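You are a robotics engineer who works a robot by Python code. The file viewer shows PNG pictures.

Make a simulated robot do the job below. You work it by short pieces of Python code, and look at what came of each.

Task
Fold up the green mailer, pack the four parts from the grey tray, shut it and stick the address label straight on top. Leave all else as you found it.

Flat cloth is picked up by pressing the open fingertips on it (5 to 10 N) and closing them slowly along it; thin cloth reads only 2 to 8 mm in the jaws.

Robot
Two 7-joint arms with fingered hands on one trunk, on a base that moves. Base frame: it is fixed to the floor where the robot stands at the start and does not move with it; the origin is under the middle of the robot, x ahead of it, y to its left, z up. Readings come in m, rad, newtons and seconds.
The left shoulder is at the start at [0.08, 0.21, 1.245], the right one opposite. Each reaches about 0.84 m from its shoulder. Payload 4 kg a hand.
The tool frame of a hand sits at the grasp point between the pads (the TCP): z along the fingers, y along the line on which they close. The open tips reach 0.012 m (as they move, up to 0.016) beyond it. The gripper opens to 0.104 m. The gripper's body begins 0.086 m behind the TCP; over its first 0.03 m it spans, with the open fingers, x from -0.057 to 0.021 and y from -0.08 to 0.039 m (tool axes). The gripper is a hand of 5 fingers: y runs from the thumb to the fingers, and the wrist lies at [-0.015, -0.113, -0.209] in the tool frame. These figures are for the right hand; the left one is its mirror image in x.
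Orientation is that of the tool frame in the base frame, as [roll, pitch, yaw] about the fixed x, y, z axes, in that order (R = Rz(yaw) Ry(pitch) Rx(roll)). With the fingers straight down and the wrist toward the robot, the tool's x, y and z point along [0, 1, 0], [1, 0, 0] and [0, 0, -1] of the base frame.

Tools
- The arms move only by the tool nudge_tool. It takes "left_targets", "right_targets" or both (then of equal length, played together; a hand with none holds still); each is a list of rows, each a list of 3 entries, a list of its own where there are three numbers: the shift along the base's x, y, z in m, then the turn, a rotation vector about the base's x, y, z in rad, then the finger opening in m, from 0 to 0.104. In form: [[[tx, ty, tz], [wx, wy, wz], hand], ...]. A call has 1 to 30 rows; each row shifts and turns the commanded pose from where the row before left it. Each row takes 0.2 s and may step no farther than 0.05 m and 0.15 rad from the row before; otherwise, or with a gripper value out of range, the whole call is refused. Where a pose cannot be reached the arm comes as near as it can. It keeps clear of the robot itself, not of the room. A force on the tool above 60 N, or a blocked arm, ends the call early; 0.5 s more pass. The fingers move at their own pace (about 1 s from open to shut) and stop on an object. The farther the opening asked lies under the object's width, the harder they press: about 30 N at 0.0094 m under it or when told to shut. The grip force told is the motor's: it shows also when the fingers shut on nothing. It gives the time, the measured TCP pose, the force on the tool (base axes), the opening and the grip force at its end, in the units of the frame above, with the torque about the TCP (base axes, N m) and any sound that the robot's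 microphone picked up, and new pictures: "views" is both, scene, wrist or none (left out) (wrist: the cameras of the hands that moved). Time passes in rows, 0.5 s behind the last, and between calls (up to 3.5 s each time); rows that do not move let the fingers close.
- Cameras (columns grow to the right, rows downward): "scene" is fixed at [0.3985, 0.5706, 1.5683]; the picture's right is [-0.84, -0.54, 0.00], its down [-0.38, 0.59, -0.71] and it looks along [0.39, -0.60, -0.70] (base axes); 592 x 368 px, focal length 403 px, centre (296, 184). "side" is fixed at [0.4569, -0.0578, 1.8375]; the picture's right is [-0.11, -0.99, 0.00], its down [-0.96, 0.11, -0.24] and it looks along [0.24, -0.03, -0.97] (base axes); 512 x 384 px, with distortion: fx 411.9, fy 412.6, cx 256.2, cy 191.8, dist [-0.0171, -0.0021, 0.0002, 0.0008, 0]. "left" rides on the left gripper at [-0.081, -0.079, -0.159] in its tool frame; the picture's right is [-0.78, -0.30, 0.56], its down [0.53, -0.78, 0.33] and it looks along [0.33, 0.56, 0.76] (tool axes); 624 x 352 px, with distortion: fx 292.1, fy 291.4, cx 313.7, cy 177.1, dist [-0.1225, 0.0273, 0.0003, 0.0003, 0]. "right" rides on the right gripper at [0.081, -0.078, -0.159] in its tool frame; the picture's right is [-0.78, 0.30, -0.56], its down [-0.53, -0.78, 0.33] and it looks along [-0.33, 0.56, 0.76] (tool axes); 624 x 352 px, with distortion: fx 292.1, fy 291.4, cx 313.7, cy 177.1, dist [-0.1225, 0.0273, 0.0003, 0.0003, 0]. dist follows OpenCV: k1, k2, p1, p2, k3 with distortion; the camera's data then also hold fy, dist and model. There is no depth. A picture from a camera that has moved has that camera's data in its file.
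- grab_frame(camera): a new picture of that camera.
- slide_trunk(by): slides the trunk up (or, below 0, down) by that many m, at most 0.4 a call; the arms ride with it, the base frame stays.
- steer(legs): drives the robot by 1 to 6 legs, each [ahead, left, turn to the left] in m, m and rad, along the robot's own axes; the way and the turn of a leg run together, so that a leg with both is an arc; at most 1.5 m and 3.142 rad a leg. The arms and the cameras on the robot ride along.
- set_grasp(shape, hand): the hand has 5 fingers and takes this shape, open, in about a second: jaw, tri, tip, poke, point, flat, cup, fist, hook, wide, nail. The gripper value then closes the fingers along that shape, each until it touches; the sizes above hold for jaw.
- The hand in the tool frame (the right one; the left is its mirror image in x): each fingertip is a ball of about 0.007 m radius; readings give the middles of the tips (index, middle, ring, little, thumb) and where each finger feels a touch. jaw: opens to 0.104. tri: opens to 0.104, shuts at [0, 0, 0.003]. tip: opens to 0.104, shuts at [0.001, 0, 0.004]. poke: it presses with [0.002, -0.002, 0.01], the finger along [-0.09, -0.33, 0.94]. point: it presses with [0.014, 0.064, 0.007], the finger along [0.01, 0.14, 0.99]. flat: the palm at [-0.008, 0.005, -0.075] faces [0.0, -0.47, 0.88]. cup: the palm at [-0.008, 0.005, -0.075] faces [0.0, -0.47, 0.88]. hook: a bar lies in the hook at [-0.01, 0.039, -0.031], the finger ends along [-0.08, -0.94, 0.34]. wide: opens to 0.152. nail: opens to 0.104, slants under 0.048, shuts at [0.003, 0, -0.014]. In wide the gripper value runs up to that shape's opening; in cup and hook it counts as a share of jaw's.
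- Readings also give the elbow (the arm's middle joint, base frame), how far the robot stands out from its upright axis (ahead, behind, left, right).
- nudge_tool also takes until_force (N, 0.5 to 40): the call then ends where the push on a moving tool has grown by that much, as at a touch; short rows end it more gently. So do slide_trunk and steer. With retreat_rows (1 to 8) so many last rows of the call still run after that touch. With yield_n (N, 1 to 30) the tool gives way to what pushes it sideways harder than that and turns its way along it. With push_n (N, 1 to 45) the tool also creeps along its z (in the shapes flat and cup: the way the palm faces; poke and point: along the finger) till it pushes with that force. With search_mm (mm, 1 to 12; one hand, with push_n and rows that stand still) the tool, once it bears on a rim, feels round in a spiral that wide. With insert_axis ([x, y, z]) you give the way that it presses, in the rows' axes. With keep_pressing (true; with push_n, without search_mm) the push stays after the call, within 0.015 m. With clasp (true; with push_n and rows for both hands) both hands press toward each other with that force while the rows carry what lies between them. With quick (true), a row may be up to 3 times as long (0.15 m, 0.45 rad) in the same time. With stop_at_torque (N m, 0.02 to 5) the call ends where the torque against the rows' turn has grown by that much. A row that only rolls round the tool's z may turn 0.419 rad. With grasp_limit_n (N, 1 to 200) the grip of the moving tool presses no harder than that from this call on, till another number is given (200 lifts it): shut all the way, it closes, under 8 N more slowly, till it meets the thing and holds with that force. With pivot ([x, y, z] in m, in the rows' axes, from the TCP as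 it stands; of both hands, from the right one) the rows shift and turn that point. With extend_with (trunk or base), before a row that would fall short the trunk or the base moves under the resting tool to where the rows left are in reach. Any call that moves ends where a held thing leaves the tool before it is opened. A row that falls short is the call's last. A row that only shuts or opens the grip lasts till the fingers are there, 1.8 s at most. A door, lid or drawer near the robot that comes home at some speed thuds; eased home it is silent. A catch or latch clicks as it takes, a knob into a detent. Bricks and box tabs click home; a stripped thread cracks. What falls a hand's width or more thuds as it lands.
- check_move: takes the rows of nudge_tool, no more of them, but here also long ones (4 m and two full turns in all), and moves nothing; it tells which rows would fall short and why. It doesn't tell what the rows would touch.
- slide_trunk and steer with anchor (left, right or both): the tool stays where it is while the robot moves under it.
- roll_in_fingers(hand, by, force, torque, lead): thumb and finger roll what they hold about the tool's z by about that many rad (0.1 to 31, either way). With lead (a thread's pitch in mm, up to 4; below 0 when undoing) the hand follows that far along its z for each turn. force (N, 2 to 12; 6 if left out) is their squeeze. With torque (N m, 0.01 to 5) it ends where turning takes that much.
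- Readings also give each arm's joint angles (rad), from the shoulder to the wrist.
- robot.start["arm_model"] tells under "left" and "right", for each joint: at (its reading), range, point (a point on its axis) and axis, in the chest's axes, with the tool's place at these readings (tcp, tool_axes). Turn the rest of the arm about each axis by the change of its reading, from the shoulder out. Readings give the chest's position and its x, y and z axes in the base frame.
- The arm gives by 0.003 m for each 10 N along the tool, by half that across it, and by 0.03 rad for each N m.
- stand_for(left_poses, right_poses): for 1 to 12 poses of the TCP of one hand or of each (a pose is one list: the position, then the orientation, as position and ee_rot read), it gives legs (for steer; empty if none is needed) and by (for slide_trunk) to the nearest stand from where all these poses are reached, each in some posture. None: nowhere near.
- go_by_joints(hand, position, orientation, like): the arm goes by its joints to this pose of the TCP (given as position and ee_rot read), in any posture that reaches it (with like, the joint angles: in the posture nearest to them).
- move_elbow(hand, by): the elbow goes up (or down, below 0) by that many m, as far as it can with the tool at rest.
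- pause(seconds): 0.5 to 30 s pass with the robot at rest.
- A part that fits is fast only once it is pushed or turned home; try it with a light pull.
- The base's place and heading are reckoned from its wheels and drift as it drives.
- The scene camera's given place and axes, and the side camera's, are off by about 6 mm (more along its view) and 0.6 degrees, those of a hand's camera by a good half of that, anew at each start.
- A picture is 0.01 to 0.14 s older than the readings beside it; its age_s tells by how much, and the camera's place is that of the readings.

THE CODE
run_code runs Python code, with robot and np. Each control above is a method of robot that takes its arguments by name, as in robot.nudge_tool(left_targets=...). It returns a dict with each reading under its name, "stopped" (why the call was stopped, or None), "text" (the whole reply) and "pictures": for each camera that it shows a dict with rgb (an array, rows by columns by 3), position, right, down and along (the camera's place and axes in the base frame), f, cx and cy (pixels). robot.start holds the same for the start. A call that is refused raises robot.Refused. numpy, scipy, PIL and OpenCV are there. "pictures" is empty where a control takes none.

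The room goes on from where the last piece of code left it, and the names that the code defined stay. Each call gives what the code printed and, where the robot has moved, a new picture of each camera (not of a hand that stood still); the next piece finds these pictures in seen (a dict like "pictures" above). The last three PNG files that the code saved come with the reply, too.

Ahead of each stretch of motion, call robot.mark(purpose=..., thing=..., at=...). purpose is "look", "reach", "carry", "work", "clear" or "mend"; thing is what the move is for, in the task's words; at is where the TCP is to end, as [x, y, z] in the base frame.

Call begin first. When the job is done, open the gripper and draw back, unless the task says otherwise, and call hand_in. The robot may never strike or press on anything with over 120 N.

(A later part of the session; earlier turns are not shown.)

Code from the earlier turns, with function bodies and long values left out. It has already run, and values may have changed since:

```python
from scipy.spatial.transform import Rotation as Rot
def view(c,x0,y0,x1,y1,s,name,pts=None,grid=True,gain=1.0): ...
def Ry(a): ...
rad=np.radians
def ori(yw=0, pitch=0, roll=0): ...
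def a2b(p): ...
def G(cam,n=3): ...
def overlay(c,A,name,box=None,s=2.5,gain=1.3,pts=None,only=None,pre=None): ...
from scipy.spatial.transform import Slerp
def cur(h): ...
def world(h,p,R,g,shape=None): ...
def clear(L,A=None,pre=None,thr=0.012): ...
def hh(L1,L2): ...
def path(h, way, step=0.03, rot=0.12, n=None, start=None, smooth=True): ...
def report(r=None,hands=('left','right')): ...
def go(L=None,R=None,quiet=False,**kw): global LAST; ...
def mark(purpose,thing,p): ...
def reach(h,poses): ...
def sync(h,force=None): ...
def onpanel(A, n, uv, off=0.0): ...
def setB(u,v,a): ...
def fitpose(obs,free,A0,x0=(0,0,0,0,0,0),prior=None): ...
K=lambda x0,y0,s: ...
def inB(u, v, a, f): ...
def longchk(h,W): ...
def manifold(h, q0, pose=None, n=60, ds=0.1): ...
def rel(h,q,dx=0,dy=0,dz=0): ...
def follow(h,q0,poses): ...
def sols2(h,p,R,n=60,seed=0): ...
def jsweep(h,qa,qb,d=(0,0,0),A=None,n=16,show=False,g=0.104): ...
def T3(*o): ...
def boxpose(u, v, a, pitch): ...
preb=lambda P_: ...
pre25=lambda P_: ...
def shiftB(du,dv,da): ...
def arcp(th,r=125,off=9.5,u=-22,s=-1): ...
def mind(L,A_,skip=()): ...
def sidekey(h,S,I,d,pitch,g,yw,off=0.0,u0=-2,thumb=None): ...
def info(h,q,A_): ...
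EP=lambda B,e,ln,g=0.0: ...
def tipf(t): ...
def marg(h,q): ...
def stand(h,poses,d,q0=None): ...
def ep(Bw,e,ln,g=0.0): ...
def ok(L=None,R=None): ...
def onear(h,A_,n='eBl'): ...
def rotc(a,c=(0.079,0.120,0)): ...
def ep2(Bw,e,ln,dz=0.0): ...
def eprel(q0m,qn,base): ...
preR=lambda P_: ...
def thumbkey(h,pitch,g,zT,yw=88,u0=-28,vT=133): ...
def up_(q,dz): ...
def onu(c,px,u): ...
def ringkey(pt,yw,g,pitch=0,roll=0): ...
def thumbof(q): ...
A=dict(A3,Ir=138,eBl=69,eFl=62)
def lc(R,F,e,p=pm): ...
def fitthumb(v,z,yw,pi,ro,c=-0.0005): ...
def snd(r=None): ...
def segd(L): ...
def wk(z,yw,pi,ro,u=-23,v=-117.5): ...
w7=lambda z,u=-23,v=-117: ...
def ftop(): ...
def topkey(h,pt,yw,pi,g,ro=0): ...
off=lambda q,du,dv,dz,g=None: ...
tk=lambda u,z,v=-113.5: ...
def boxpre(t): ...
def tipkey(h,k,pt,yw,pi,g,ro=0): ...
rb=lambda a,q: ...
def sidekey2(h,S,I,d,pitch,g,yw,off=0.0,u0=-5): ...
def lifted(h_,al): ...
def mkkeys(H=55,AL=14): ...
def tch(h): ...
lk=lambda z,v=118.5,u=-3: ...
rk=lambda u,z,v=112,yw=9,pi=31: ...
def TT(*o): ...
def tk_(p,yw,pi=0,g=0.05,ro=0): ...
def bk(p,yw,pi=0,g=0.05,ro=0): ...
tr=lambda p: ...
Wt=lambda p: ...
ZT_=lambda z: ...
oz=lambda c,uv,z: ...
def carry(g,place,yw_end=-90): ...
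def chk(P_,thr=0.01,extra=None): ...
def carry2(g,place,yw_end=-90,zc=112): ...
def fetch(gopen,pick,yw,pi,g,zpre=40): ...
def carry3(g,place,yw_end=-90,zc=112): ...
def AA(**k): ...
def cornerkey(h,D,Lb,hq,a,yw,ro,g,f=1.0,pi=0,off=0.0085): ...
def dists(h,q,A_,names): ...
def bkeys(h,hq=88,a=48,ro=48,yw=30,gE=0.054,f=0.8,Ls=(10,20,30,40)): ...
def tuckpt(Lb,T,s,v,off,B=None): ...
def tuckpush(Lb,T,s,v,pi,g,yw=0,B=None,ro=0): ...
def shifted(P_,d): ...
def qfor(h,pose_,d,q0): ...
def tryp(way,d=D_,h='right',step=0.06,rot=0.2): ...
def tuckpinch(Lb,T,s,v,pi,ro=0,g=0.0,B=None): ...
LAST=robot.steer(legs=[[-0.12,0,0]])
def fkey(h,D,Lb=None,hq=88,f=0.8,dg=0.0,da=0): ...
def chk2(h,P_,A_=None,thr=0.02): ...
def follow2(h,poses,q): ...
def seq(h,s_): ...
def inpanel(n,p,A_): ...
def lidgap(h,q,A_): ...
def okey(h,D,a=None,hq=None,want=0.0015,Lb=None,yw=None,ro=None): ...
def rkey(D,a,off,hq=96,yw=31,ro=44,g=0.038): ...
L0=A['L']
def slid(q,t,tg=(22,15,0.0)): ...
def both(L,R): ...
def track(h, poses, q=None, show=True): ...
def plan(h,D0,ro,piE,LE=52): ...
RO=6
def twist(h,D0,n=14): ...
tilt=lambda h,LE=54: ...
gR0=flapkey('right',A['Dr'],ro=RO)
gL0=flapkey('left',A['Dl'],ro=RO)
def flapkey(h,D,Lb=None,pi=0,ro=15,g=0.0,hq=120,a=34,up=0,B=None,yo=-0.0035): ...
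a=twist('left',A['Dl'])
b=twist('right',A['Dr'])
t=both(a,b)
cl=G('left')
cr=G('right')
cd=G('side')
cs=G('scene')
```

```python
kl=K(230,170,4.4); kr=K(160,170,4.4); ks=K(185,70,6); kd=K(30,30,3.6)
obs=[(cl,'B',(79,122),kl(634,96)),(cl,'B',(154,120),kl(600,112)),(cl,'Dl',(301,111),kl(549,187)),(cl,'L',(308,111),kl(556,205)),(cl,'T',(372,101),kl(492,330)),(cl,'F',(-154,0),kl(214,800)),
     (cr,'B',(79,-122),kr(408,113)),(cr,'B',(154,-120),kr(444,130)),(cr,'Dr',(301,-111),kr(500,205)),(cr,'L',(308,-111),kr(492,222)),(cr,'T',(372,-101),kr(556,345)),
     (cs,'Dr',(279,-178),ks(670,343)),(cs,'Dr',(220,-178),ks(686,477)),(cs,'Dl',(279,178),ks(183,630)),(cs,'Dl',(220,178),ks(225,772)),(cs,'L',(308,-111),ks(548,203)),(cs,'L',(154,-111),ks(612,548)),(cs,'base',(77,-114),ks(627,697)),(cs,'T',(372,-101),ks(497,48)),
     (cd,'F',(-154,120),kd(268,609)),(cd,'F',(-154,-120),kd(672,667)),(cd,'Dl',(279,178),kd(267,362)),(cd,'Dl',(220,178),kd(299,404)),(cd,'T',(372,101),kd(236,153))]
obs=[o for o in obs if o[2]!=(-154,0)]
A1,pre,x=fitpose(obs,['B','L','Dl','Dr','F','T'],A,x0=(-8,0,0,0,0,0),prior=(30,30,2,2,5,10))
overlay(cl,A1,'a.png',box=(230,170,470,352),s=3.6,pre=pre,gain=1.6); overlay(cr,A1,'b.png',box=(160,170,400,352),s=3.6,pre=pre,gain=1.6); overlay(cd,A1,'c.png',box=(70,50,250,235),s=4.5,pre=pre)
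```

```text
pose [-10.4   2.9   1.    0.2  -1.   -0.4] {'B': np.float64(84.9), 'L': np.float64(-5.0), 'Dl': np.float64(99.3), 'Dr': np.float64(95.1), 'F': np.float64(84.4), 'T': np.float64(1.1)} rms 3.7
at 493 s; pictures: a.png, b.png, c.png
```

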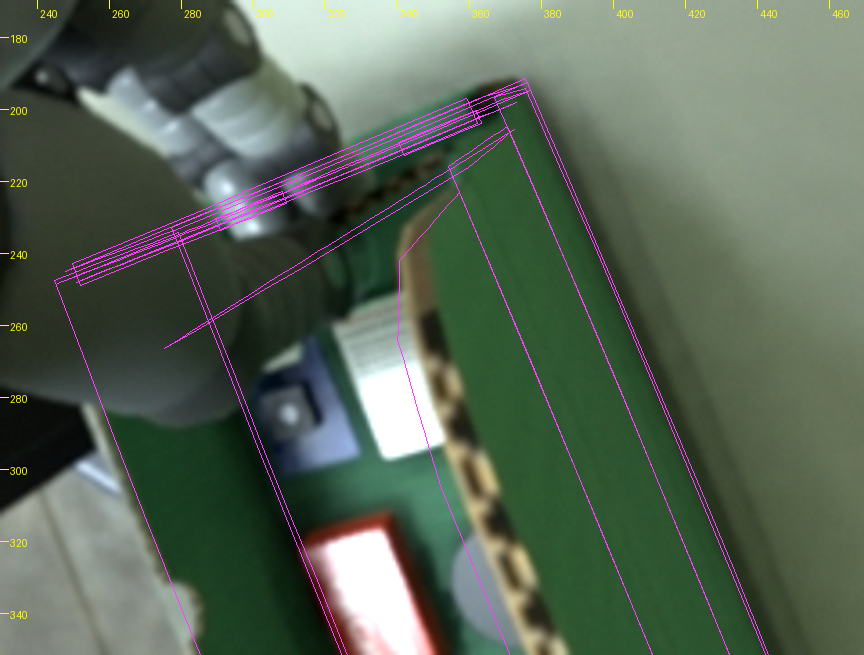

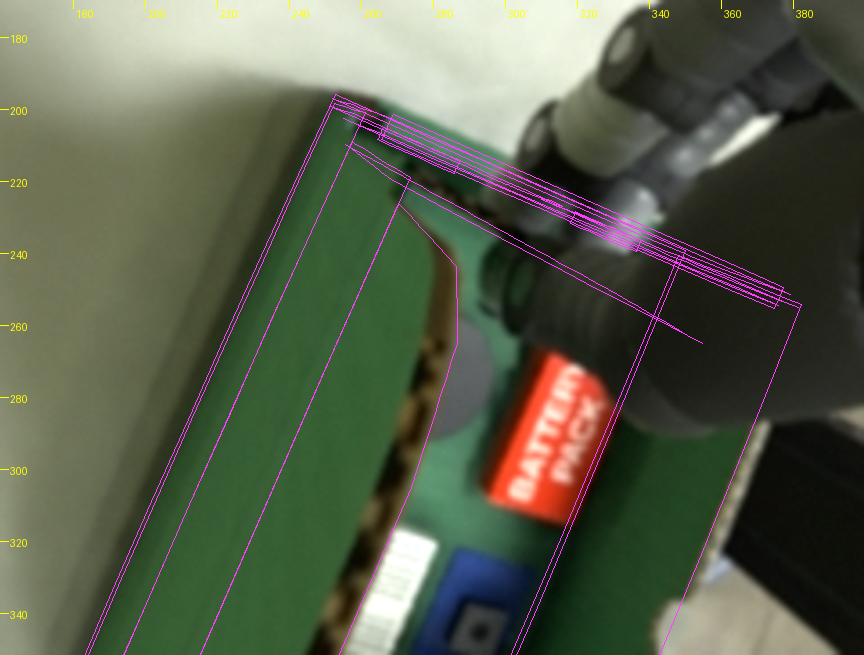

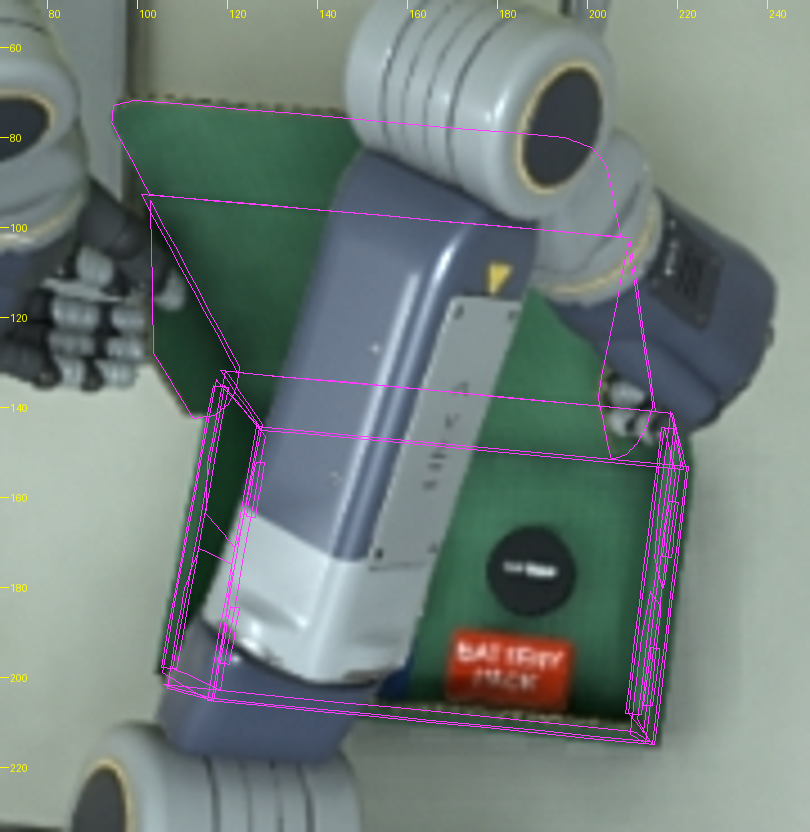

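```python
shiftB(x[0],x[1],x[5]); A.update(B=85,L=-5,Dl=99,Dr=95,F=85,T=1)
HG=np.array([0.087,0,0.074])
def abouthinge(q,d,hg=HG): Rr=Ry(-rad(d)); return (hg+Rr@(q[0]-hg),Rr@q[1],q[2])
qL0=(*cur('left'),0.0); qR0=(*cur('right'),0.0)
ds=np.linspace(0,58,11)[1:]
a=[abouthinge(qL0,d) for d in ds]; b=[abouthinge(qR0,d) for d in ds]
t=both(a,b); print(t)
for h,P_ in(('left',a),('right',b)):
    print(np.round(P_[-1][0]*1000),clear(world(h,*P_[-1]),AA(L=53),thr=0.025))
    o=track(h,P_)
    for i in (2,5,9): print('   ',h,i,o[i][0],o[i][1],'%.2f/%d'%o[i][2],o[i][3])
```

```text
box [11.6 17.9 -1. ] -0.4
['every row is in reach']
[-26. 110. 125.] {'F': 'little 22', 'L': 'index 21', 'eFl': 'little 15', 'Dl': 'thumb -6', 'Sl': 'little 13', 'Pl': 'little 14', 'Il': 'little 13'}
    left 2 [ 0.38  1.25 -1.41  1.72  0.92 -1.88  2.93] 0.0 0.08/7 [-120.  376.  342.]
    left 5 [ 0.45  0.86 -1.48  1.99  0.25 -1.95  2.92] 0.0 0.06/6 [-182.  369.  241.]
    left 9 [ 1.28  0.3  -2.33  1.99 -0.76 -1.51  2.86] 0.0 0.14/7 [-361.  352.  156.]
[ -25. -115.  127.] {'L': 'index 20', 'eFr': 'little 17', 'Dr': 'thumb -9', 'Sr': 'little 14', 'Pr': 'little 16', 'Ir': 'little 15'}
    right 2 [-1.12  1.17  1.37  1.84 -1.23 -1.49  1.1 ] 0.0 0.52/6 [-272.   87.  318.]
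    right 5 [-1.47  1.13  1.74  2.13 -0.91 -1.06  1.05] 0.0 0.40/1 [-365.  104.  315.]
    right 9 [-1.75  1.16  2.41  2.14  0.35 -0.46  0.27] 0.0 0.12/1 [-438.  104.  334.]
at 493 s; pictures: scene, side
```

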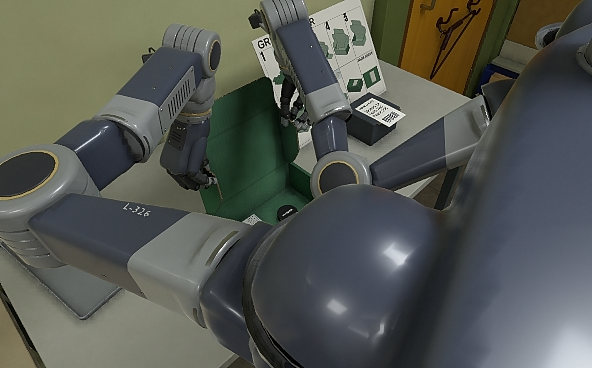

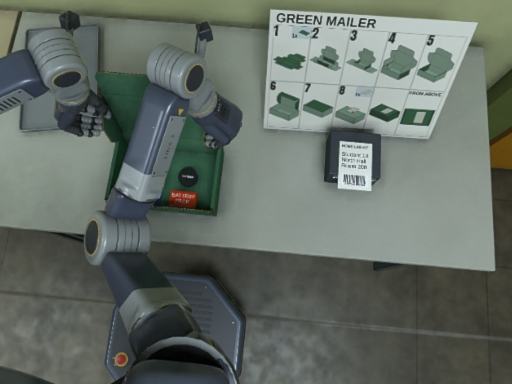

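```python
mark('work','lid of the mailer',b[6][0])
r=go(a[:7],b[:7],until_force=9)
print(tch('left'),tch('right'))
for h in('left','right'): print(np.round(LAST[h+'_joint angles'],2),np.round(a2b(np.array(LAST[h+'_elbow']))*1000),LAST[h+'_torque'])
A_=AA(L=-5+ds[6])
cl=G('left'); cr=G('right'); cd=G('side'); cs=G('scene')
overlay(cl,A_,'a.png',box=(200,80,520,352),s=3,gain=1.6); overlay(cr,A_,'b.png',box=(110,80,430,352),s=3,gain=1.6); overlay(cs,A_,'c.png',box=(170,70,370,290),s=4.2)
```

```text
t 497.1 stopped None {'left_touch': [[-0.0078, -0.0012, 0.0061], [0.013, 0.0006, 0.0092], [0.0291, 0.0002, 0.0037], None, [-0.001, -0.0098, -0.0043]], 'right_touch': [[0.0041, -0.0004, 0.0059], [-0.0098, 0.0029, 0.0102], [-0.0264, -0.0032, 0.0012], None, [0.0013, -0.0093, -0.0061]]}
  left p [ -4.8 110.2 155.6] err [ 0.4  0.3 -1.1] 0.5deg F [-0.7  0.7 -0.2] gap 0.0 grip 19.8 elbow z 0.23
  right p [  -3.1 -113.1  157.5] err [ 0.8  1.5 -0.3] 1.1deg F [ 0.9 -1.2  1.8] gap 0.0 grip 20.7 elbow z 0.14
[array([  4.7, 107.7, 157.2]), array([ -8.4, 105.2, 140.8]), array([-23.9, 104.9, 134. ]), None, array([ -8.6, 103.1, 162.8])] [array([   3.7, -110.9,  156.4]), array([  -3.3, -110.6,  143.2]), array([ -22.6, -106.7,  140.5]), None, array([  -7.7, -107.2,  165.8])]
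[ 0.5   0.83 -1.64  2.03  0.11 -1.91  3.01] [-192.  374.  236.] [0.28, 0.03, 0.12]
[-1.62  0.02  1.27  2.18 -0.47 -1.58  1.98] [-395. -166.  138.] [-0.33, 0.11, -0.16]
at 497 s; pictures: scene, right, left, side, a.png, b.png, c.png
```

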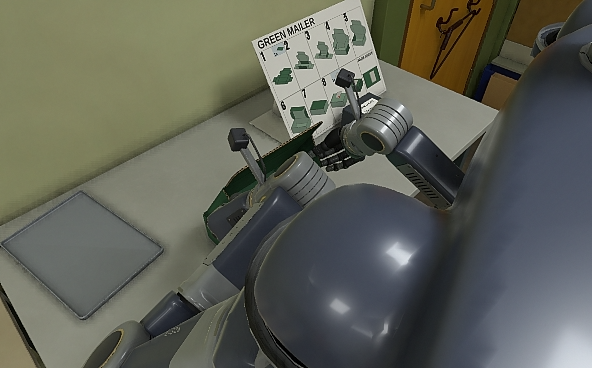

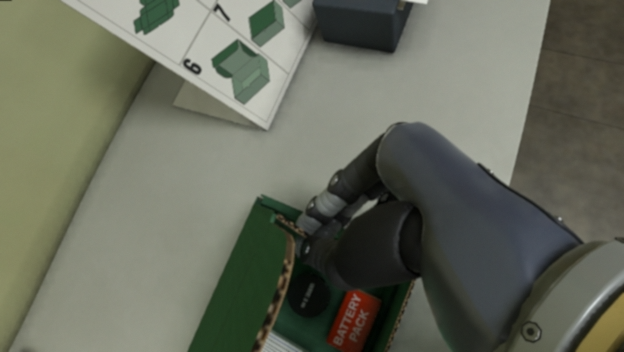

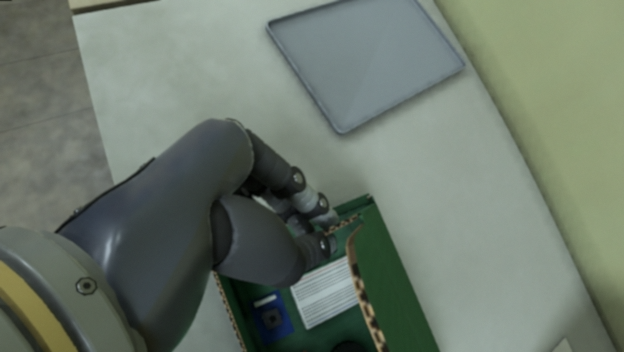

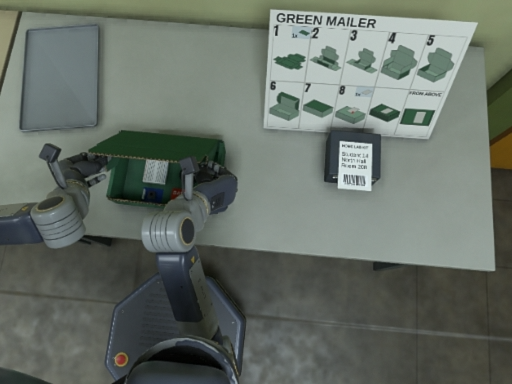

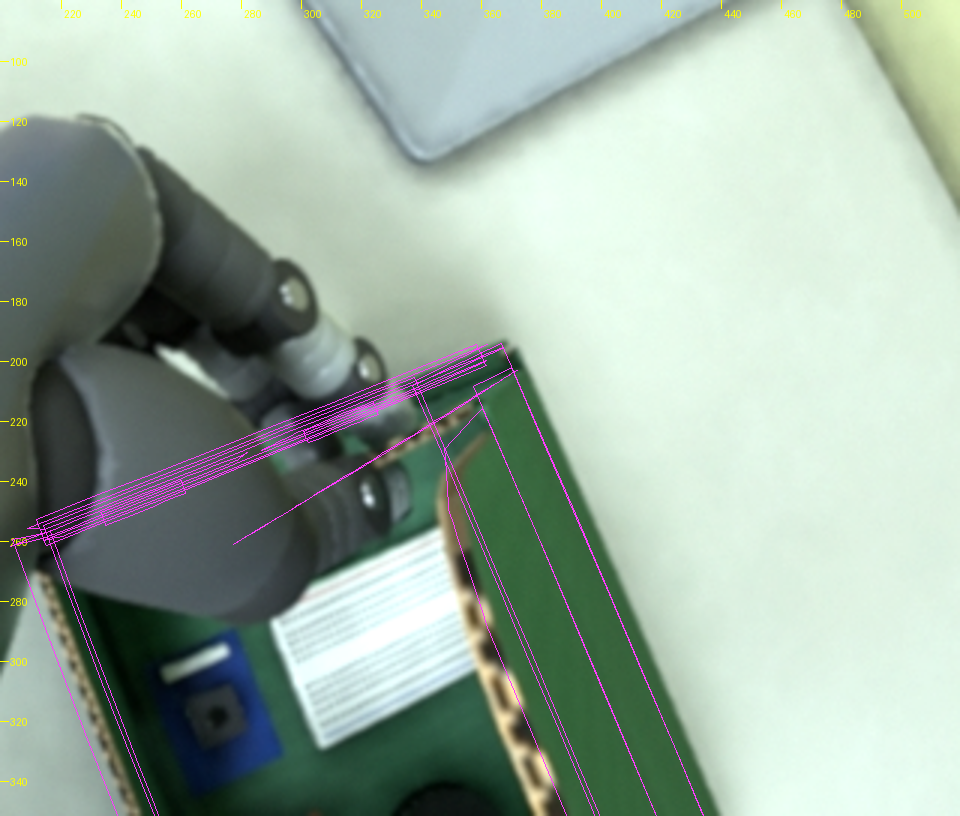

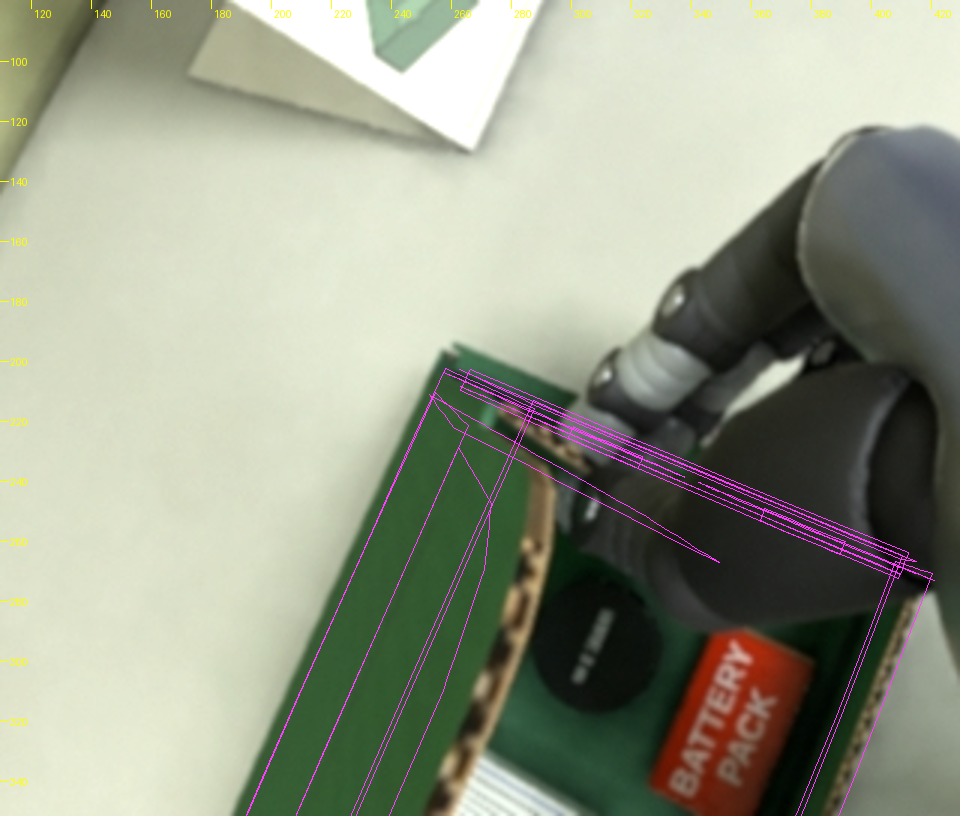

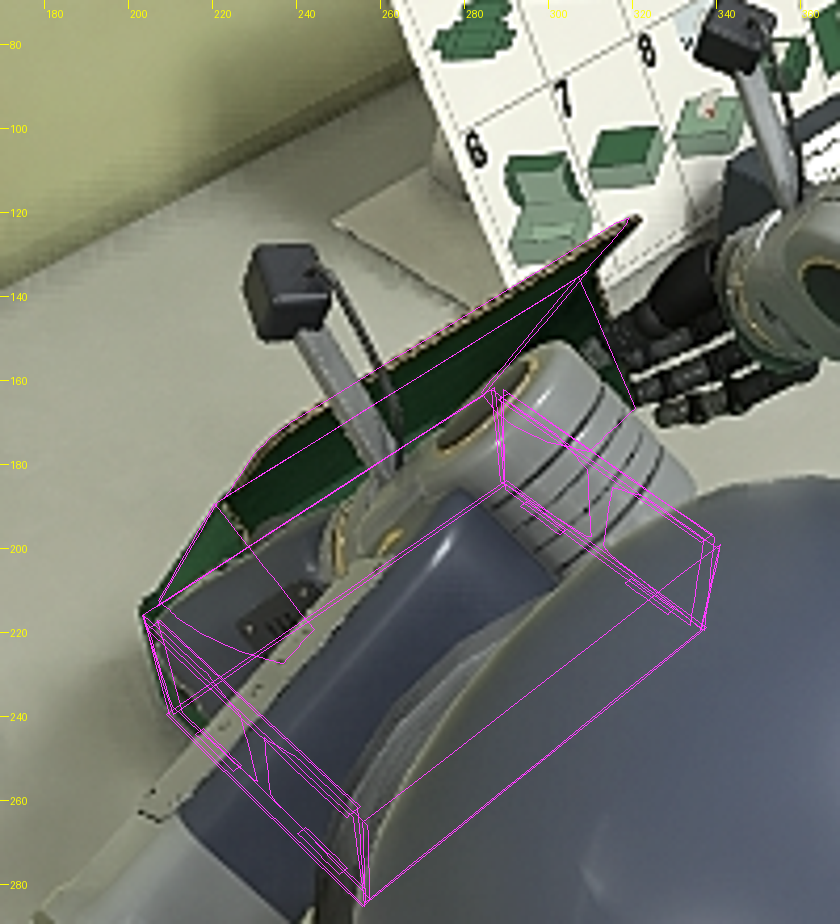

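```python
HG2=HG+[0.004,0,0]
qL1=(*cur('left'),0.0); qR1=(*cur('right'),0.0)
a2=[abouthinge(qL1,d,HG2) for d in (5,10,15,19)]; b2=[abouthinge(qR1,d,HG2) for d in (5,10,15,19)]
t=both(a2,b2); print(t); assert t[0].startswith('every')
mark('work','lid of the mailer',b2[-1][0])
r=go(a2+[a2[-1]]*3,b2+[b2[-1]]*3,until_force=9)
print(tch('left'),tch('right'))
for h in('left','right'): print(np.round(LAST[h+'_joint angles'],2),np.round(a2b(np.array(LAST[h+'_elbow']))*1000),LAST[h+'_torque'])
cl=G('left'); cr=G('right'); cd=G('side'); cs=G('scene')
view(cl,190,150,470,352,3.6,'a.png',gain=1.6); view(cr,160,150,440,352,3.6,'b.png',gain=1.6); view(cd,70,110,250,235,5.5,'c.png',gain=1.4)
```

```text
['every row is in reach']
t 499.9 stopped None {'left_mean force': [-0.49, 0.47, 1.84], 'left_touch': [[-0.0112, -0.0014, 0.0061], [0.0132, 0.0008, 0.0094], [0.0301, 0.0007, 0.0046], None, [-0.001, -0.009, -0.0049]], 'right_mean force': [0.26, -0.72, -1.17], 'right_touch': [[0.0039, -0.0009, 0.0058], [-0.0018, 0.0011, 0.0094], [-0.0286, -0.0019, 0.0017], None, [0.0015, -0.0103, -0.0071]]}
  left p [-26.4 110.1 120.9] err [0.5 0.2 0. ] 0.7deg F [-1.2  2.4  1.5] gap 0.0 grip 19.7 elbow z 0.17
  right p [ -24.7 -117.1  121.4] err [ 1.2 -2.5 -1. ] 1.3deg F [ 0.1 -1.  -1.4] gap 0.0 grip 19.8 elbow z 0.19
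[array([-16.2, 108. , 128.5]), array([-24.9, 105.2, 105.5]), array([-37.2, 104.6,  92.9]), None, array([-32.5, 104. , 126.5])] [array([ -18.3, -114.4,  122.6]), array([ -17.6, -114.2,  115.6]), array([ -38. , -111.4,   96.5]), None, array([ -32.8, -110.6,  128.6])]
[ 1.05  0.41 -2.22  1.98 -0.71 -1.6   3.  ] [-326.  369.  170.] [0.24, 0.09, 0.23]
[-1.42 -0.55  0.57  2.11 -0.71 -1.31  2.89] [-408. -338.  190.] [-0.24, 0.1, -0.32]
at 500 s; pictures: scene, right, left, side, a.png, b.png, c.png
```

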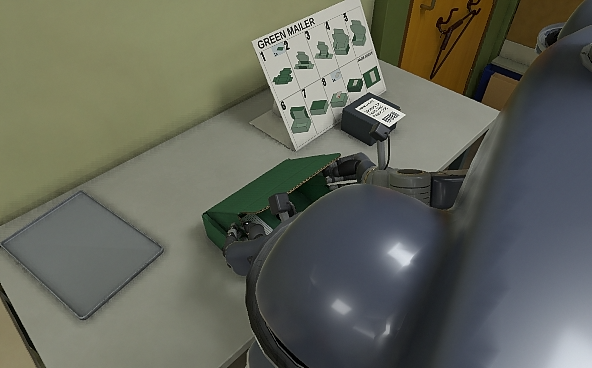

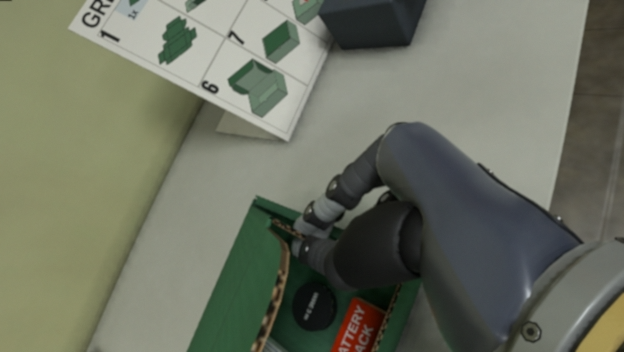

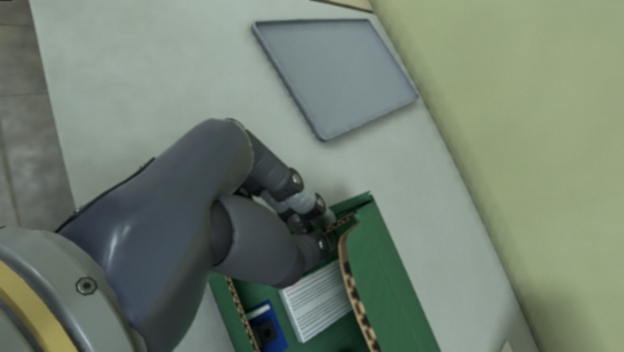

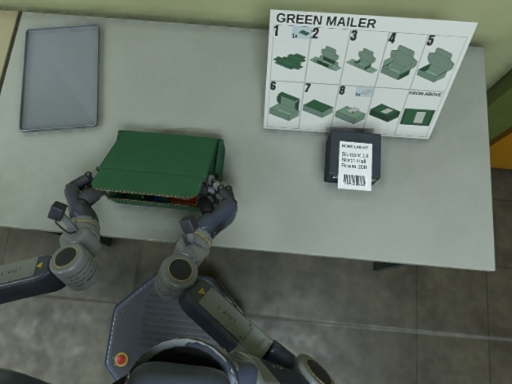

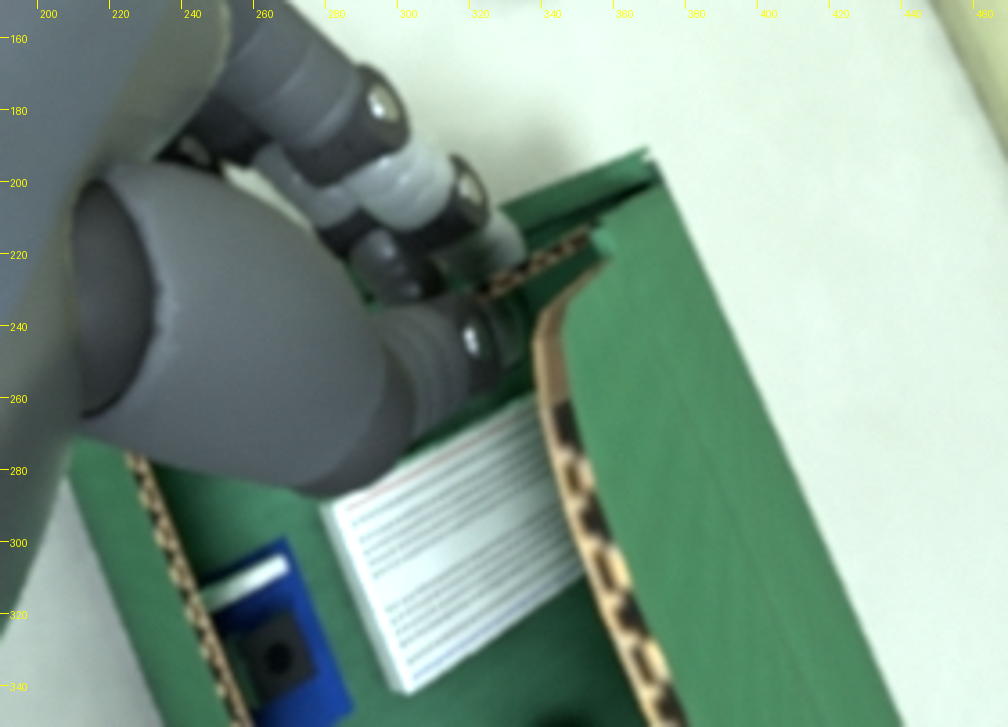

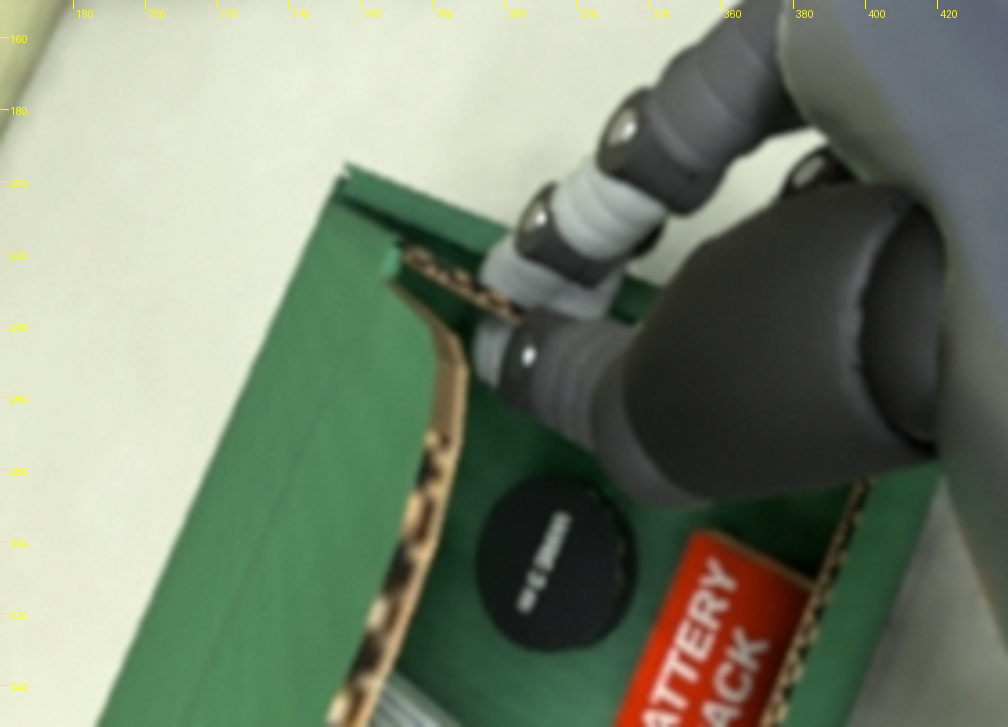

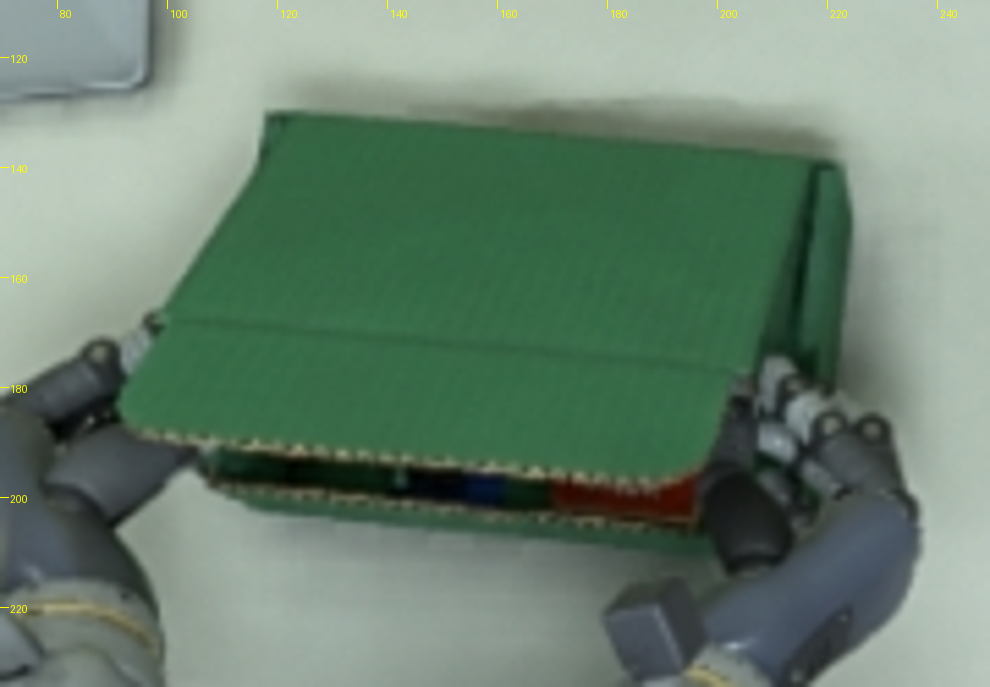

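```python
view(cs,190,140,350,270,6,'a.png',gain=1.4)
kl=K(190,150,3.6); kr=K(160,150,3.6); kd=K(70,110,5.5)
obs=[(cl,'Sl',(79,198),kl(646,148)),(cl,'B',(154,120),kl(657,163)),(cl,'Dl',(301,111),kl(596,228)),(cl,'L',(308,111),kl(612,242)),(cl,'T',(372,101),kl(538,360)),
     (cr,'Sr',(79,-198),kr(347,162)),(cr,'B',(154,-120),kr(338,177)),(cr,'Dr',(301,-111),kr(400,245)),(cr,'L',(308,-111),kr(384,262)),(cr,'T',(372,-101),kr(462,380)),
     (cd,'B',(154,120),kd(268,113)),(cd,'B',(154,-120),kd(833,160)),(cd,'L',(308,111),kd(160,315)),(cd,'L',(308,-111),kd(752,371)),(cd,'T',(377,90),kd(143,436)),(cd,'T',(377,-90),kd(655,487)),(cd,'F',(-154,120),kd(207,483)),(cd,'base',(79,-123),kd(851,216))]
A1,pre,x=fitpose(obs,['B','L','F','T'],AA(L=55),x0=(5,0,0,0,0,0),prior=(30,30,5,5,8,10))
overlay(cs,A1,'b.png',box=(190,140,350,270),s=6,pre=pre,gain=1.4); overlay(cd,A1,'c.png',box=(70,110,250,235),s=5.5,pre=pre)
```

```text
pose [10.9 -2.3 -1.   0.1  0.6  0.4] {'B': np.float64(88.4), 'L': np.float64(54.3), 'F': np.float64(83.2), 'T': np.float64(1.7)} rms 3.48
at 500 s; pictures: a.png, b.png, c.png
```

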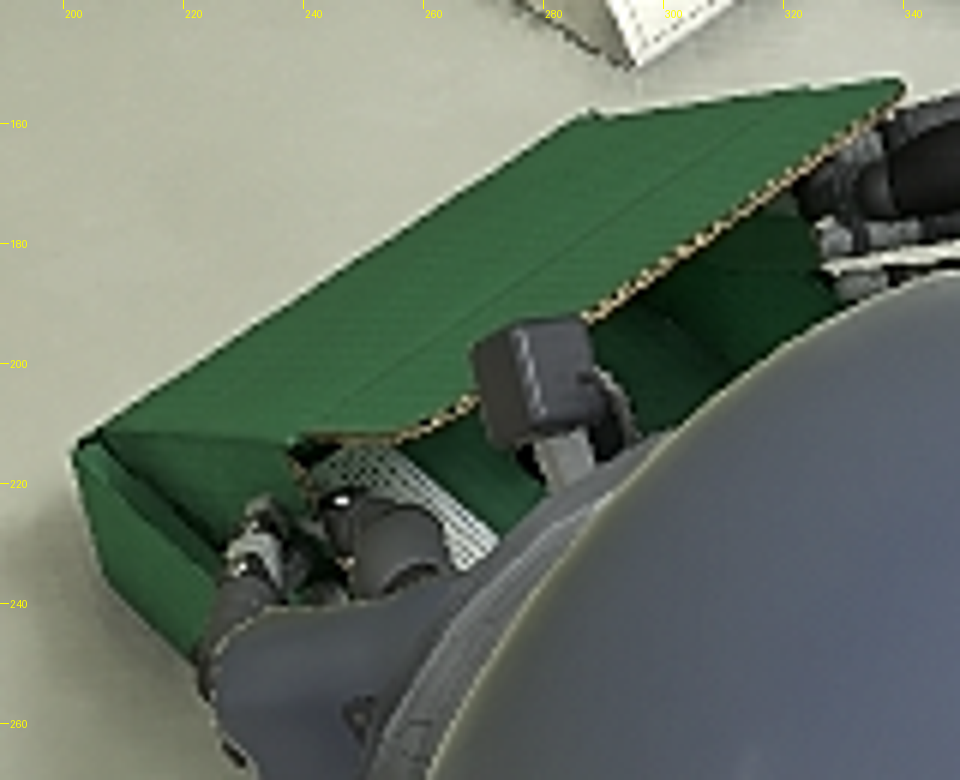

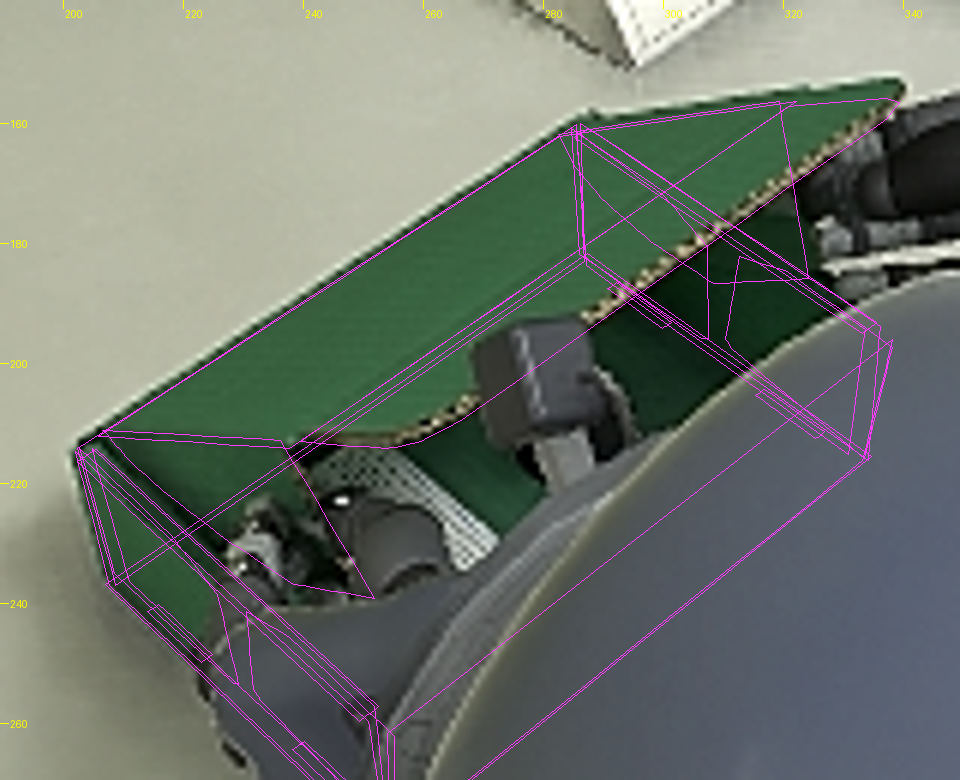

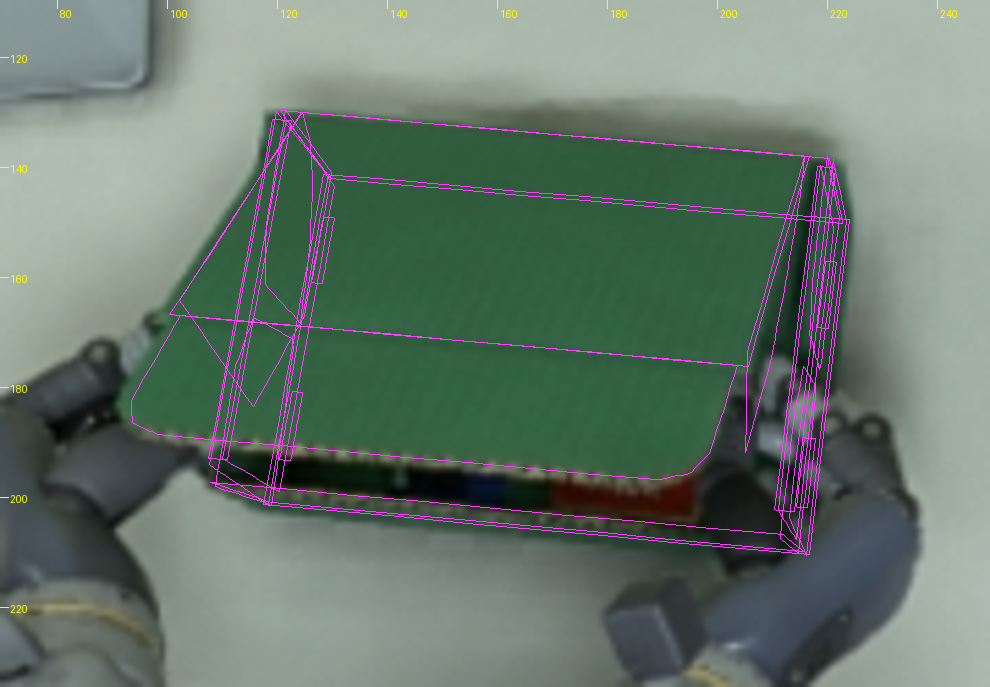

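```python
shiftB(x[0],x[1],x[5]); A.update(B=88,L=54,Dl=97,Dr=97,F=84,T=1.5)
sync('left',[0,0,0])
pL,RL_=cur('left'); tdir=np.array([-np.cos(rad(38)),0,np.sin(rad(38))])
YB,RB_=-45,-36
def lidpt(e,hq,v,off,B=88): return onpanel(AA(B=B,L=180-e-B),'L',((154+hq)/1000,v/1000),off)*1000
stop=tipkey('left',0,lidpt(56,58,52,0.0075),YB,0,0.092,RB_)
backq=tipkey('left',0,(90.5,48,54),YB,0,0.098,RB_)
for q,e in((stop,56),(stop,38),(backq,56),(backq,25)):
    L=world('left',*q); print(e,np.round(q[0]*1000),'thumb',np.round(L[L[:,4]==4][0,:3]*1000),clear(L,AA(L=180-e-88,Dl=89),thr=0.015))
print(np.degrees(Rot.from_matrix(stop[1]@RL_.T).as_rotvec()))
sl=Slerp([0,1],Rot.from_matrix([RL_,stop[1]])); S_=lambda t:sl(t).as_matrix()
P0=[(pL+[0,0.001,0],RL_,0.022)]
wL=[(pL+tdir*0.036+[0,0.003,0],RL_,0.026),(pL+tdir*0.05+[0,0.04,0.0],S_(0.1),0.03),(np.array([-0.05,0.19,0.175]),S_(0.35),0.05),(np.array([-0.005,0.185,0.19]),S_(0.65),0.075),(stop[0]+[0.008,0.035,0.035],S_(0.93),0.092),stop]
PL=P0*2+path('left',wL,step=0.03,rot=0.135,start=P0[0])
chk2('left',PL,thr=0.014)
print(min(int(hh(world('left',*q),world('right',*cur('right'),0)).split()[1]) for q in PL))
o=track('left',PL+[backq])
for i in list(range(0,len(o),4))+[-2,-1]: print('   ',i,o[i][0],o[i][1],'%.2f/%d'%o[i][2],o[i][3])
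print(reach('left',PL+[backq]))
```

```text
box [22.5 15.5 -1. ] -0.1
56 [ 24.  95. 126.] thumb [-16. 133. 124.] {'L': 'index 3', 'Dl': 'thumb 13'}
38 [ 24.  95. 126.] thumb [-16. 133. 124.] {'L': 'thumb 15', 'Dl': 'thumb 13'}
56 [56. 93. 54.] thumb [ 14. 133.  52.] {'B': 'index 4', 'L': 'thumb 8', 'eBl': 'thumb 5', 'Dl': 'thumb 9', 'Sl': 'thumb 2', 'Pl': 'thumb 3', 'Il': 'thumb 7'}
25 [56. 93. 54.] thumb [ 14. 133.  52.] {'B': 'index 4', 'L': 'index 8', 'eBl': 'thumb 5', 'Dl': 'thumb 13', 'Sl': 'thumb 2', 'Pl': 'thumb 3', 'Il': 'thumb 7'}
[  38.6278  -12.9224 -117.6201]
   [-37. 114. 121.] 0.022 {'Dl': 'thumb 0', 'Sl': 'little 7', 'Pl': 'little 8', 'Il': 'little 11'}
   [-37. 114. 121.] 0.022 {'Dl': 'thumb 0', 'Sl': 'little 7', 'Pl': 'little 8', 'Il': 'little 11'}
   [-57. 119. 137.] 0.025 {'Dl': 'thumb 10'}
   [-69. 134. 147.] 0.028 {}
   [-72. 151. 153.] 0.031 {}
   [-69. 163. 158.] 0.036 {}
   [-62. 173. 164.] 0.041 {}
   [-56. 181. 170.] 0.046 {}
   [-48. 188. 175.] 0.051 {}
   [-40. 189. 178.] 0.056 {}
   [-31. 188. 181.] 0.061 {}
   [-21. 187. 185.] 0.066 {}
   [-12. 185. 187.] 0.071 {}
   [ -3. 180. 187.] 0.076 {}
   [  5. 170. 182.] 0.08 {}
   [ 13. 158. 176.] 0.083 {}
   [ 21. 146. 169.] 0.087 {}
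   [ 27. 132. 161.] 0.091 {}
   [ 28. 115. 146.] 0.092 {}
   [ 24.  95. 126.] 0.092 {}
left 20 ['every row is in reach']
77
    0 [ 1.26  0.32 -2.33  1.97 -0.78 -1.51  2.91] 0.0 0.09/7 [-369.  361.  159.]
    4 [ 1.31  0.75 -2.52  2.24 -0.66 -1.45  2.98] 0.0 0.02/7 [-343.  467.  231.]
    8 [ 1.59  1.17 -2.3   2.24 -0.28 -0.57  2.58] 0.0 0.27/3 [-407.  535.  334.]
    12 [ 1.27  1.56 -2.14  1.95  0.2   0.02  2.23] 0.0 0.43/3 [-315.  546.  448.]
    16 [ 0.89  1.64 -2.12  1.55 -0.19  0.48  2.49] 0.0 0.44/3 [-212.  497.  470.]
    20 [ 0.52  1.28 -2.01  0.98 -0.51  0.77  2.39] 0.0 0.56/3 [-145.  415.  362.]
    -2 [ 0.63  1.53 -2.1   1.3  -0.39  0.67  2.48] 0.0 0.47/3 [-154.  444.  437.]
    -1 [ 0.52  1.28 -2.01  0.98 -0.51  0.77  2.39] 0.0 0.56/3 [-145.  415.  362.]
['every row is in reach']
at 500 s; pictures: scene, side
```

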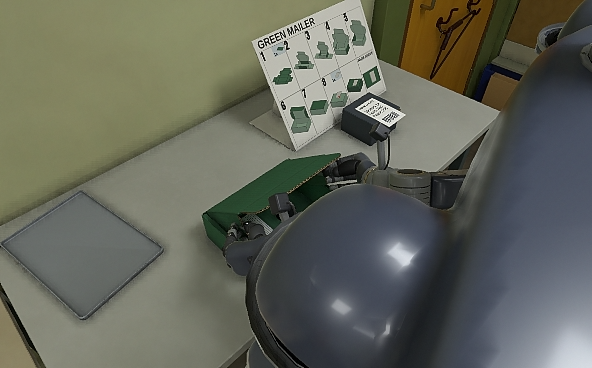

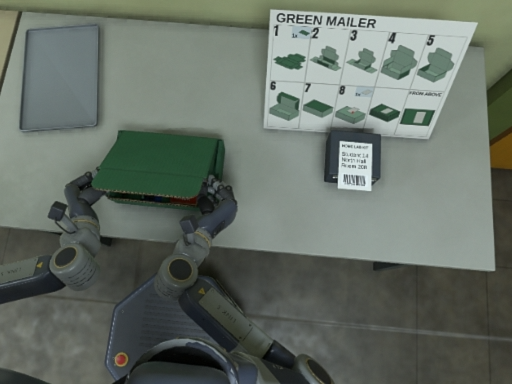

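```python
pR,RR=cur('right'); PR=[(pR,RR,0.0)]*len(PL)
t=both(PL,PR); assert t[0].startswith('every'),t
mark('reach','lid of the mailer',stop[0])
r=go(PL,PR,grasp_limit_n=4.5)
print(tch('left'),tch('right'))
for h in('left','right'): print(np.round(LAST[h+'_joint angles'],2),np.round(a2b(np.array(LAST[h+'_elbow']))*1000),LAST[h+'_torque'])
A['Dl']=89
cl=G('left'); cr=G('right'); cd=G('side'); cs=G('scene')
overlay(cl,A,'a.png',s=1.8,gain=1.4); overlay(cr,A,'b.png',box=(160,150,440,352),s=3,gain=1.6); overlay(cd,A,'c.png',box=(40,90,260,245),s=4.4)
```

```text
t 504.9 stopped None {'right_touch': [[0.0062, -0.0037, 0.0054], [-0.0121, -0.0022, 0.0059], [-0.0278, -0.0015, 0.0021], None, [0.0019, -0.0082, -0.0026]]}
  left p [ 23.5  95.  124.9] err [-0.4  0.4 -1.1] 0.6deg F [-0.4  0.9 -0.6] gap 0.0902 grip 0.2 elbow z 0.45
  right p [ -36.  -111.9  123.6] err [1.6 0.1 1.2] 0.4deg F [ 0.4 -0.6  0.8] gap 0.0 grip 4.7 elbow z 0.19
[] [array([ -29.6, -107.1,  127.8]), array([ -37.7, -106.1,  111.3]), array([ -48.3, -106.4,   99.1]), None, array([ -39.6, -105.7,  128.7])]
[ 0.61  1.56 -2.14  1.32 -0.32  0.66  2.44] [-152.  441.  447.] [-0.02, -0.04, -0.06]
[-1.42 -0.57  0.56  2.12 -0.71 -1.29  2.9 ] [-421. -338.  194.] [-0.08, 0.06, -0.05]
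at 505 s; pictures: scene, left, side, a.png, b.png, c.png
```

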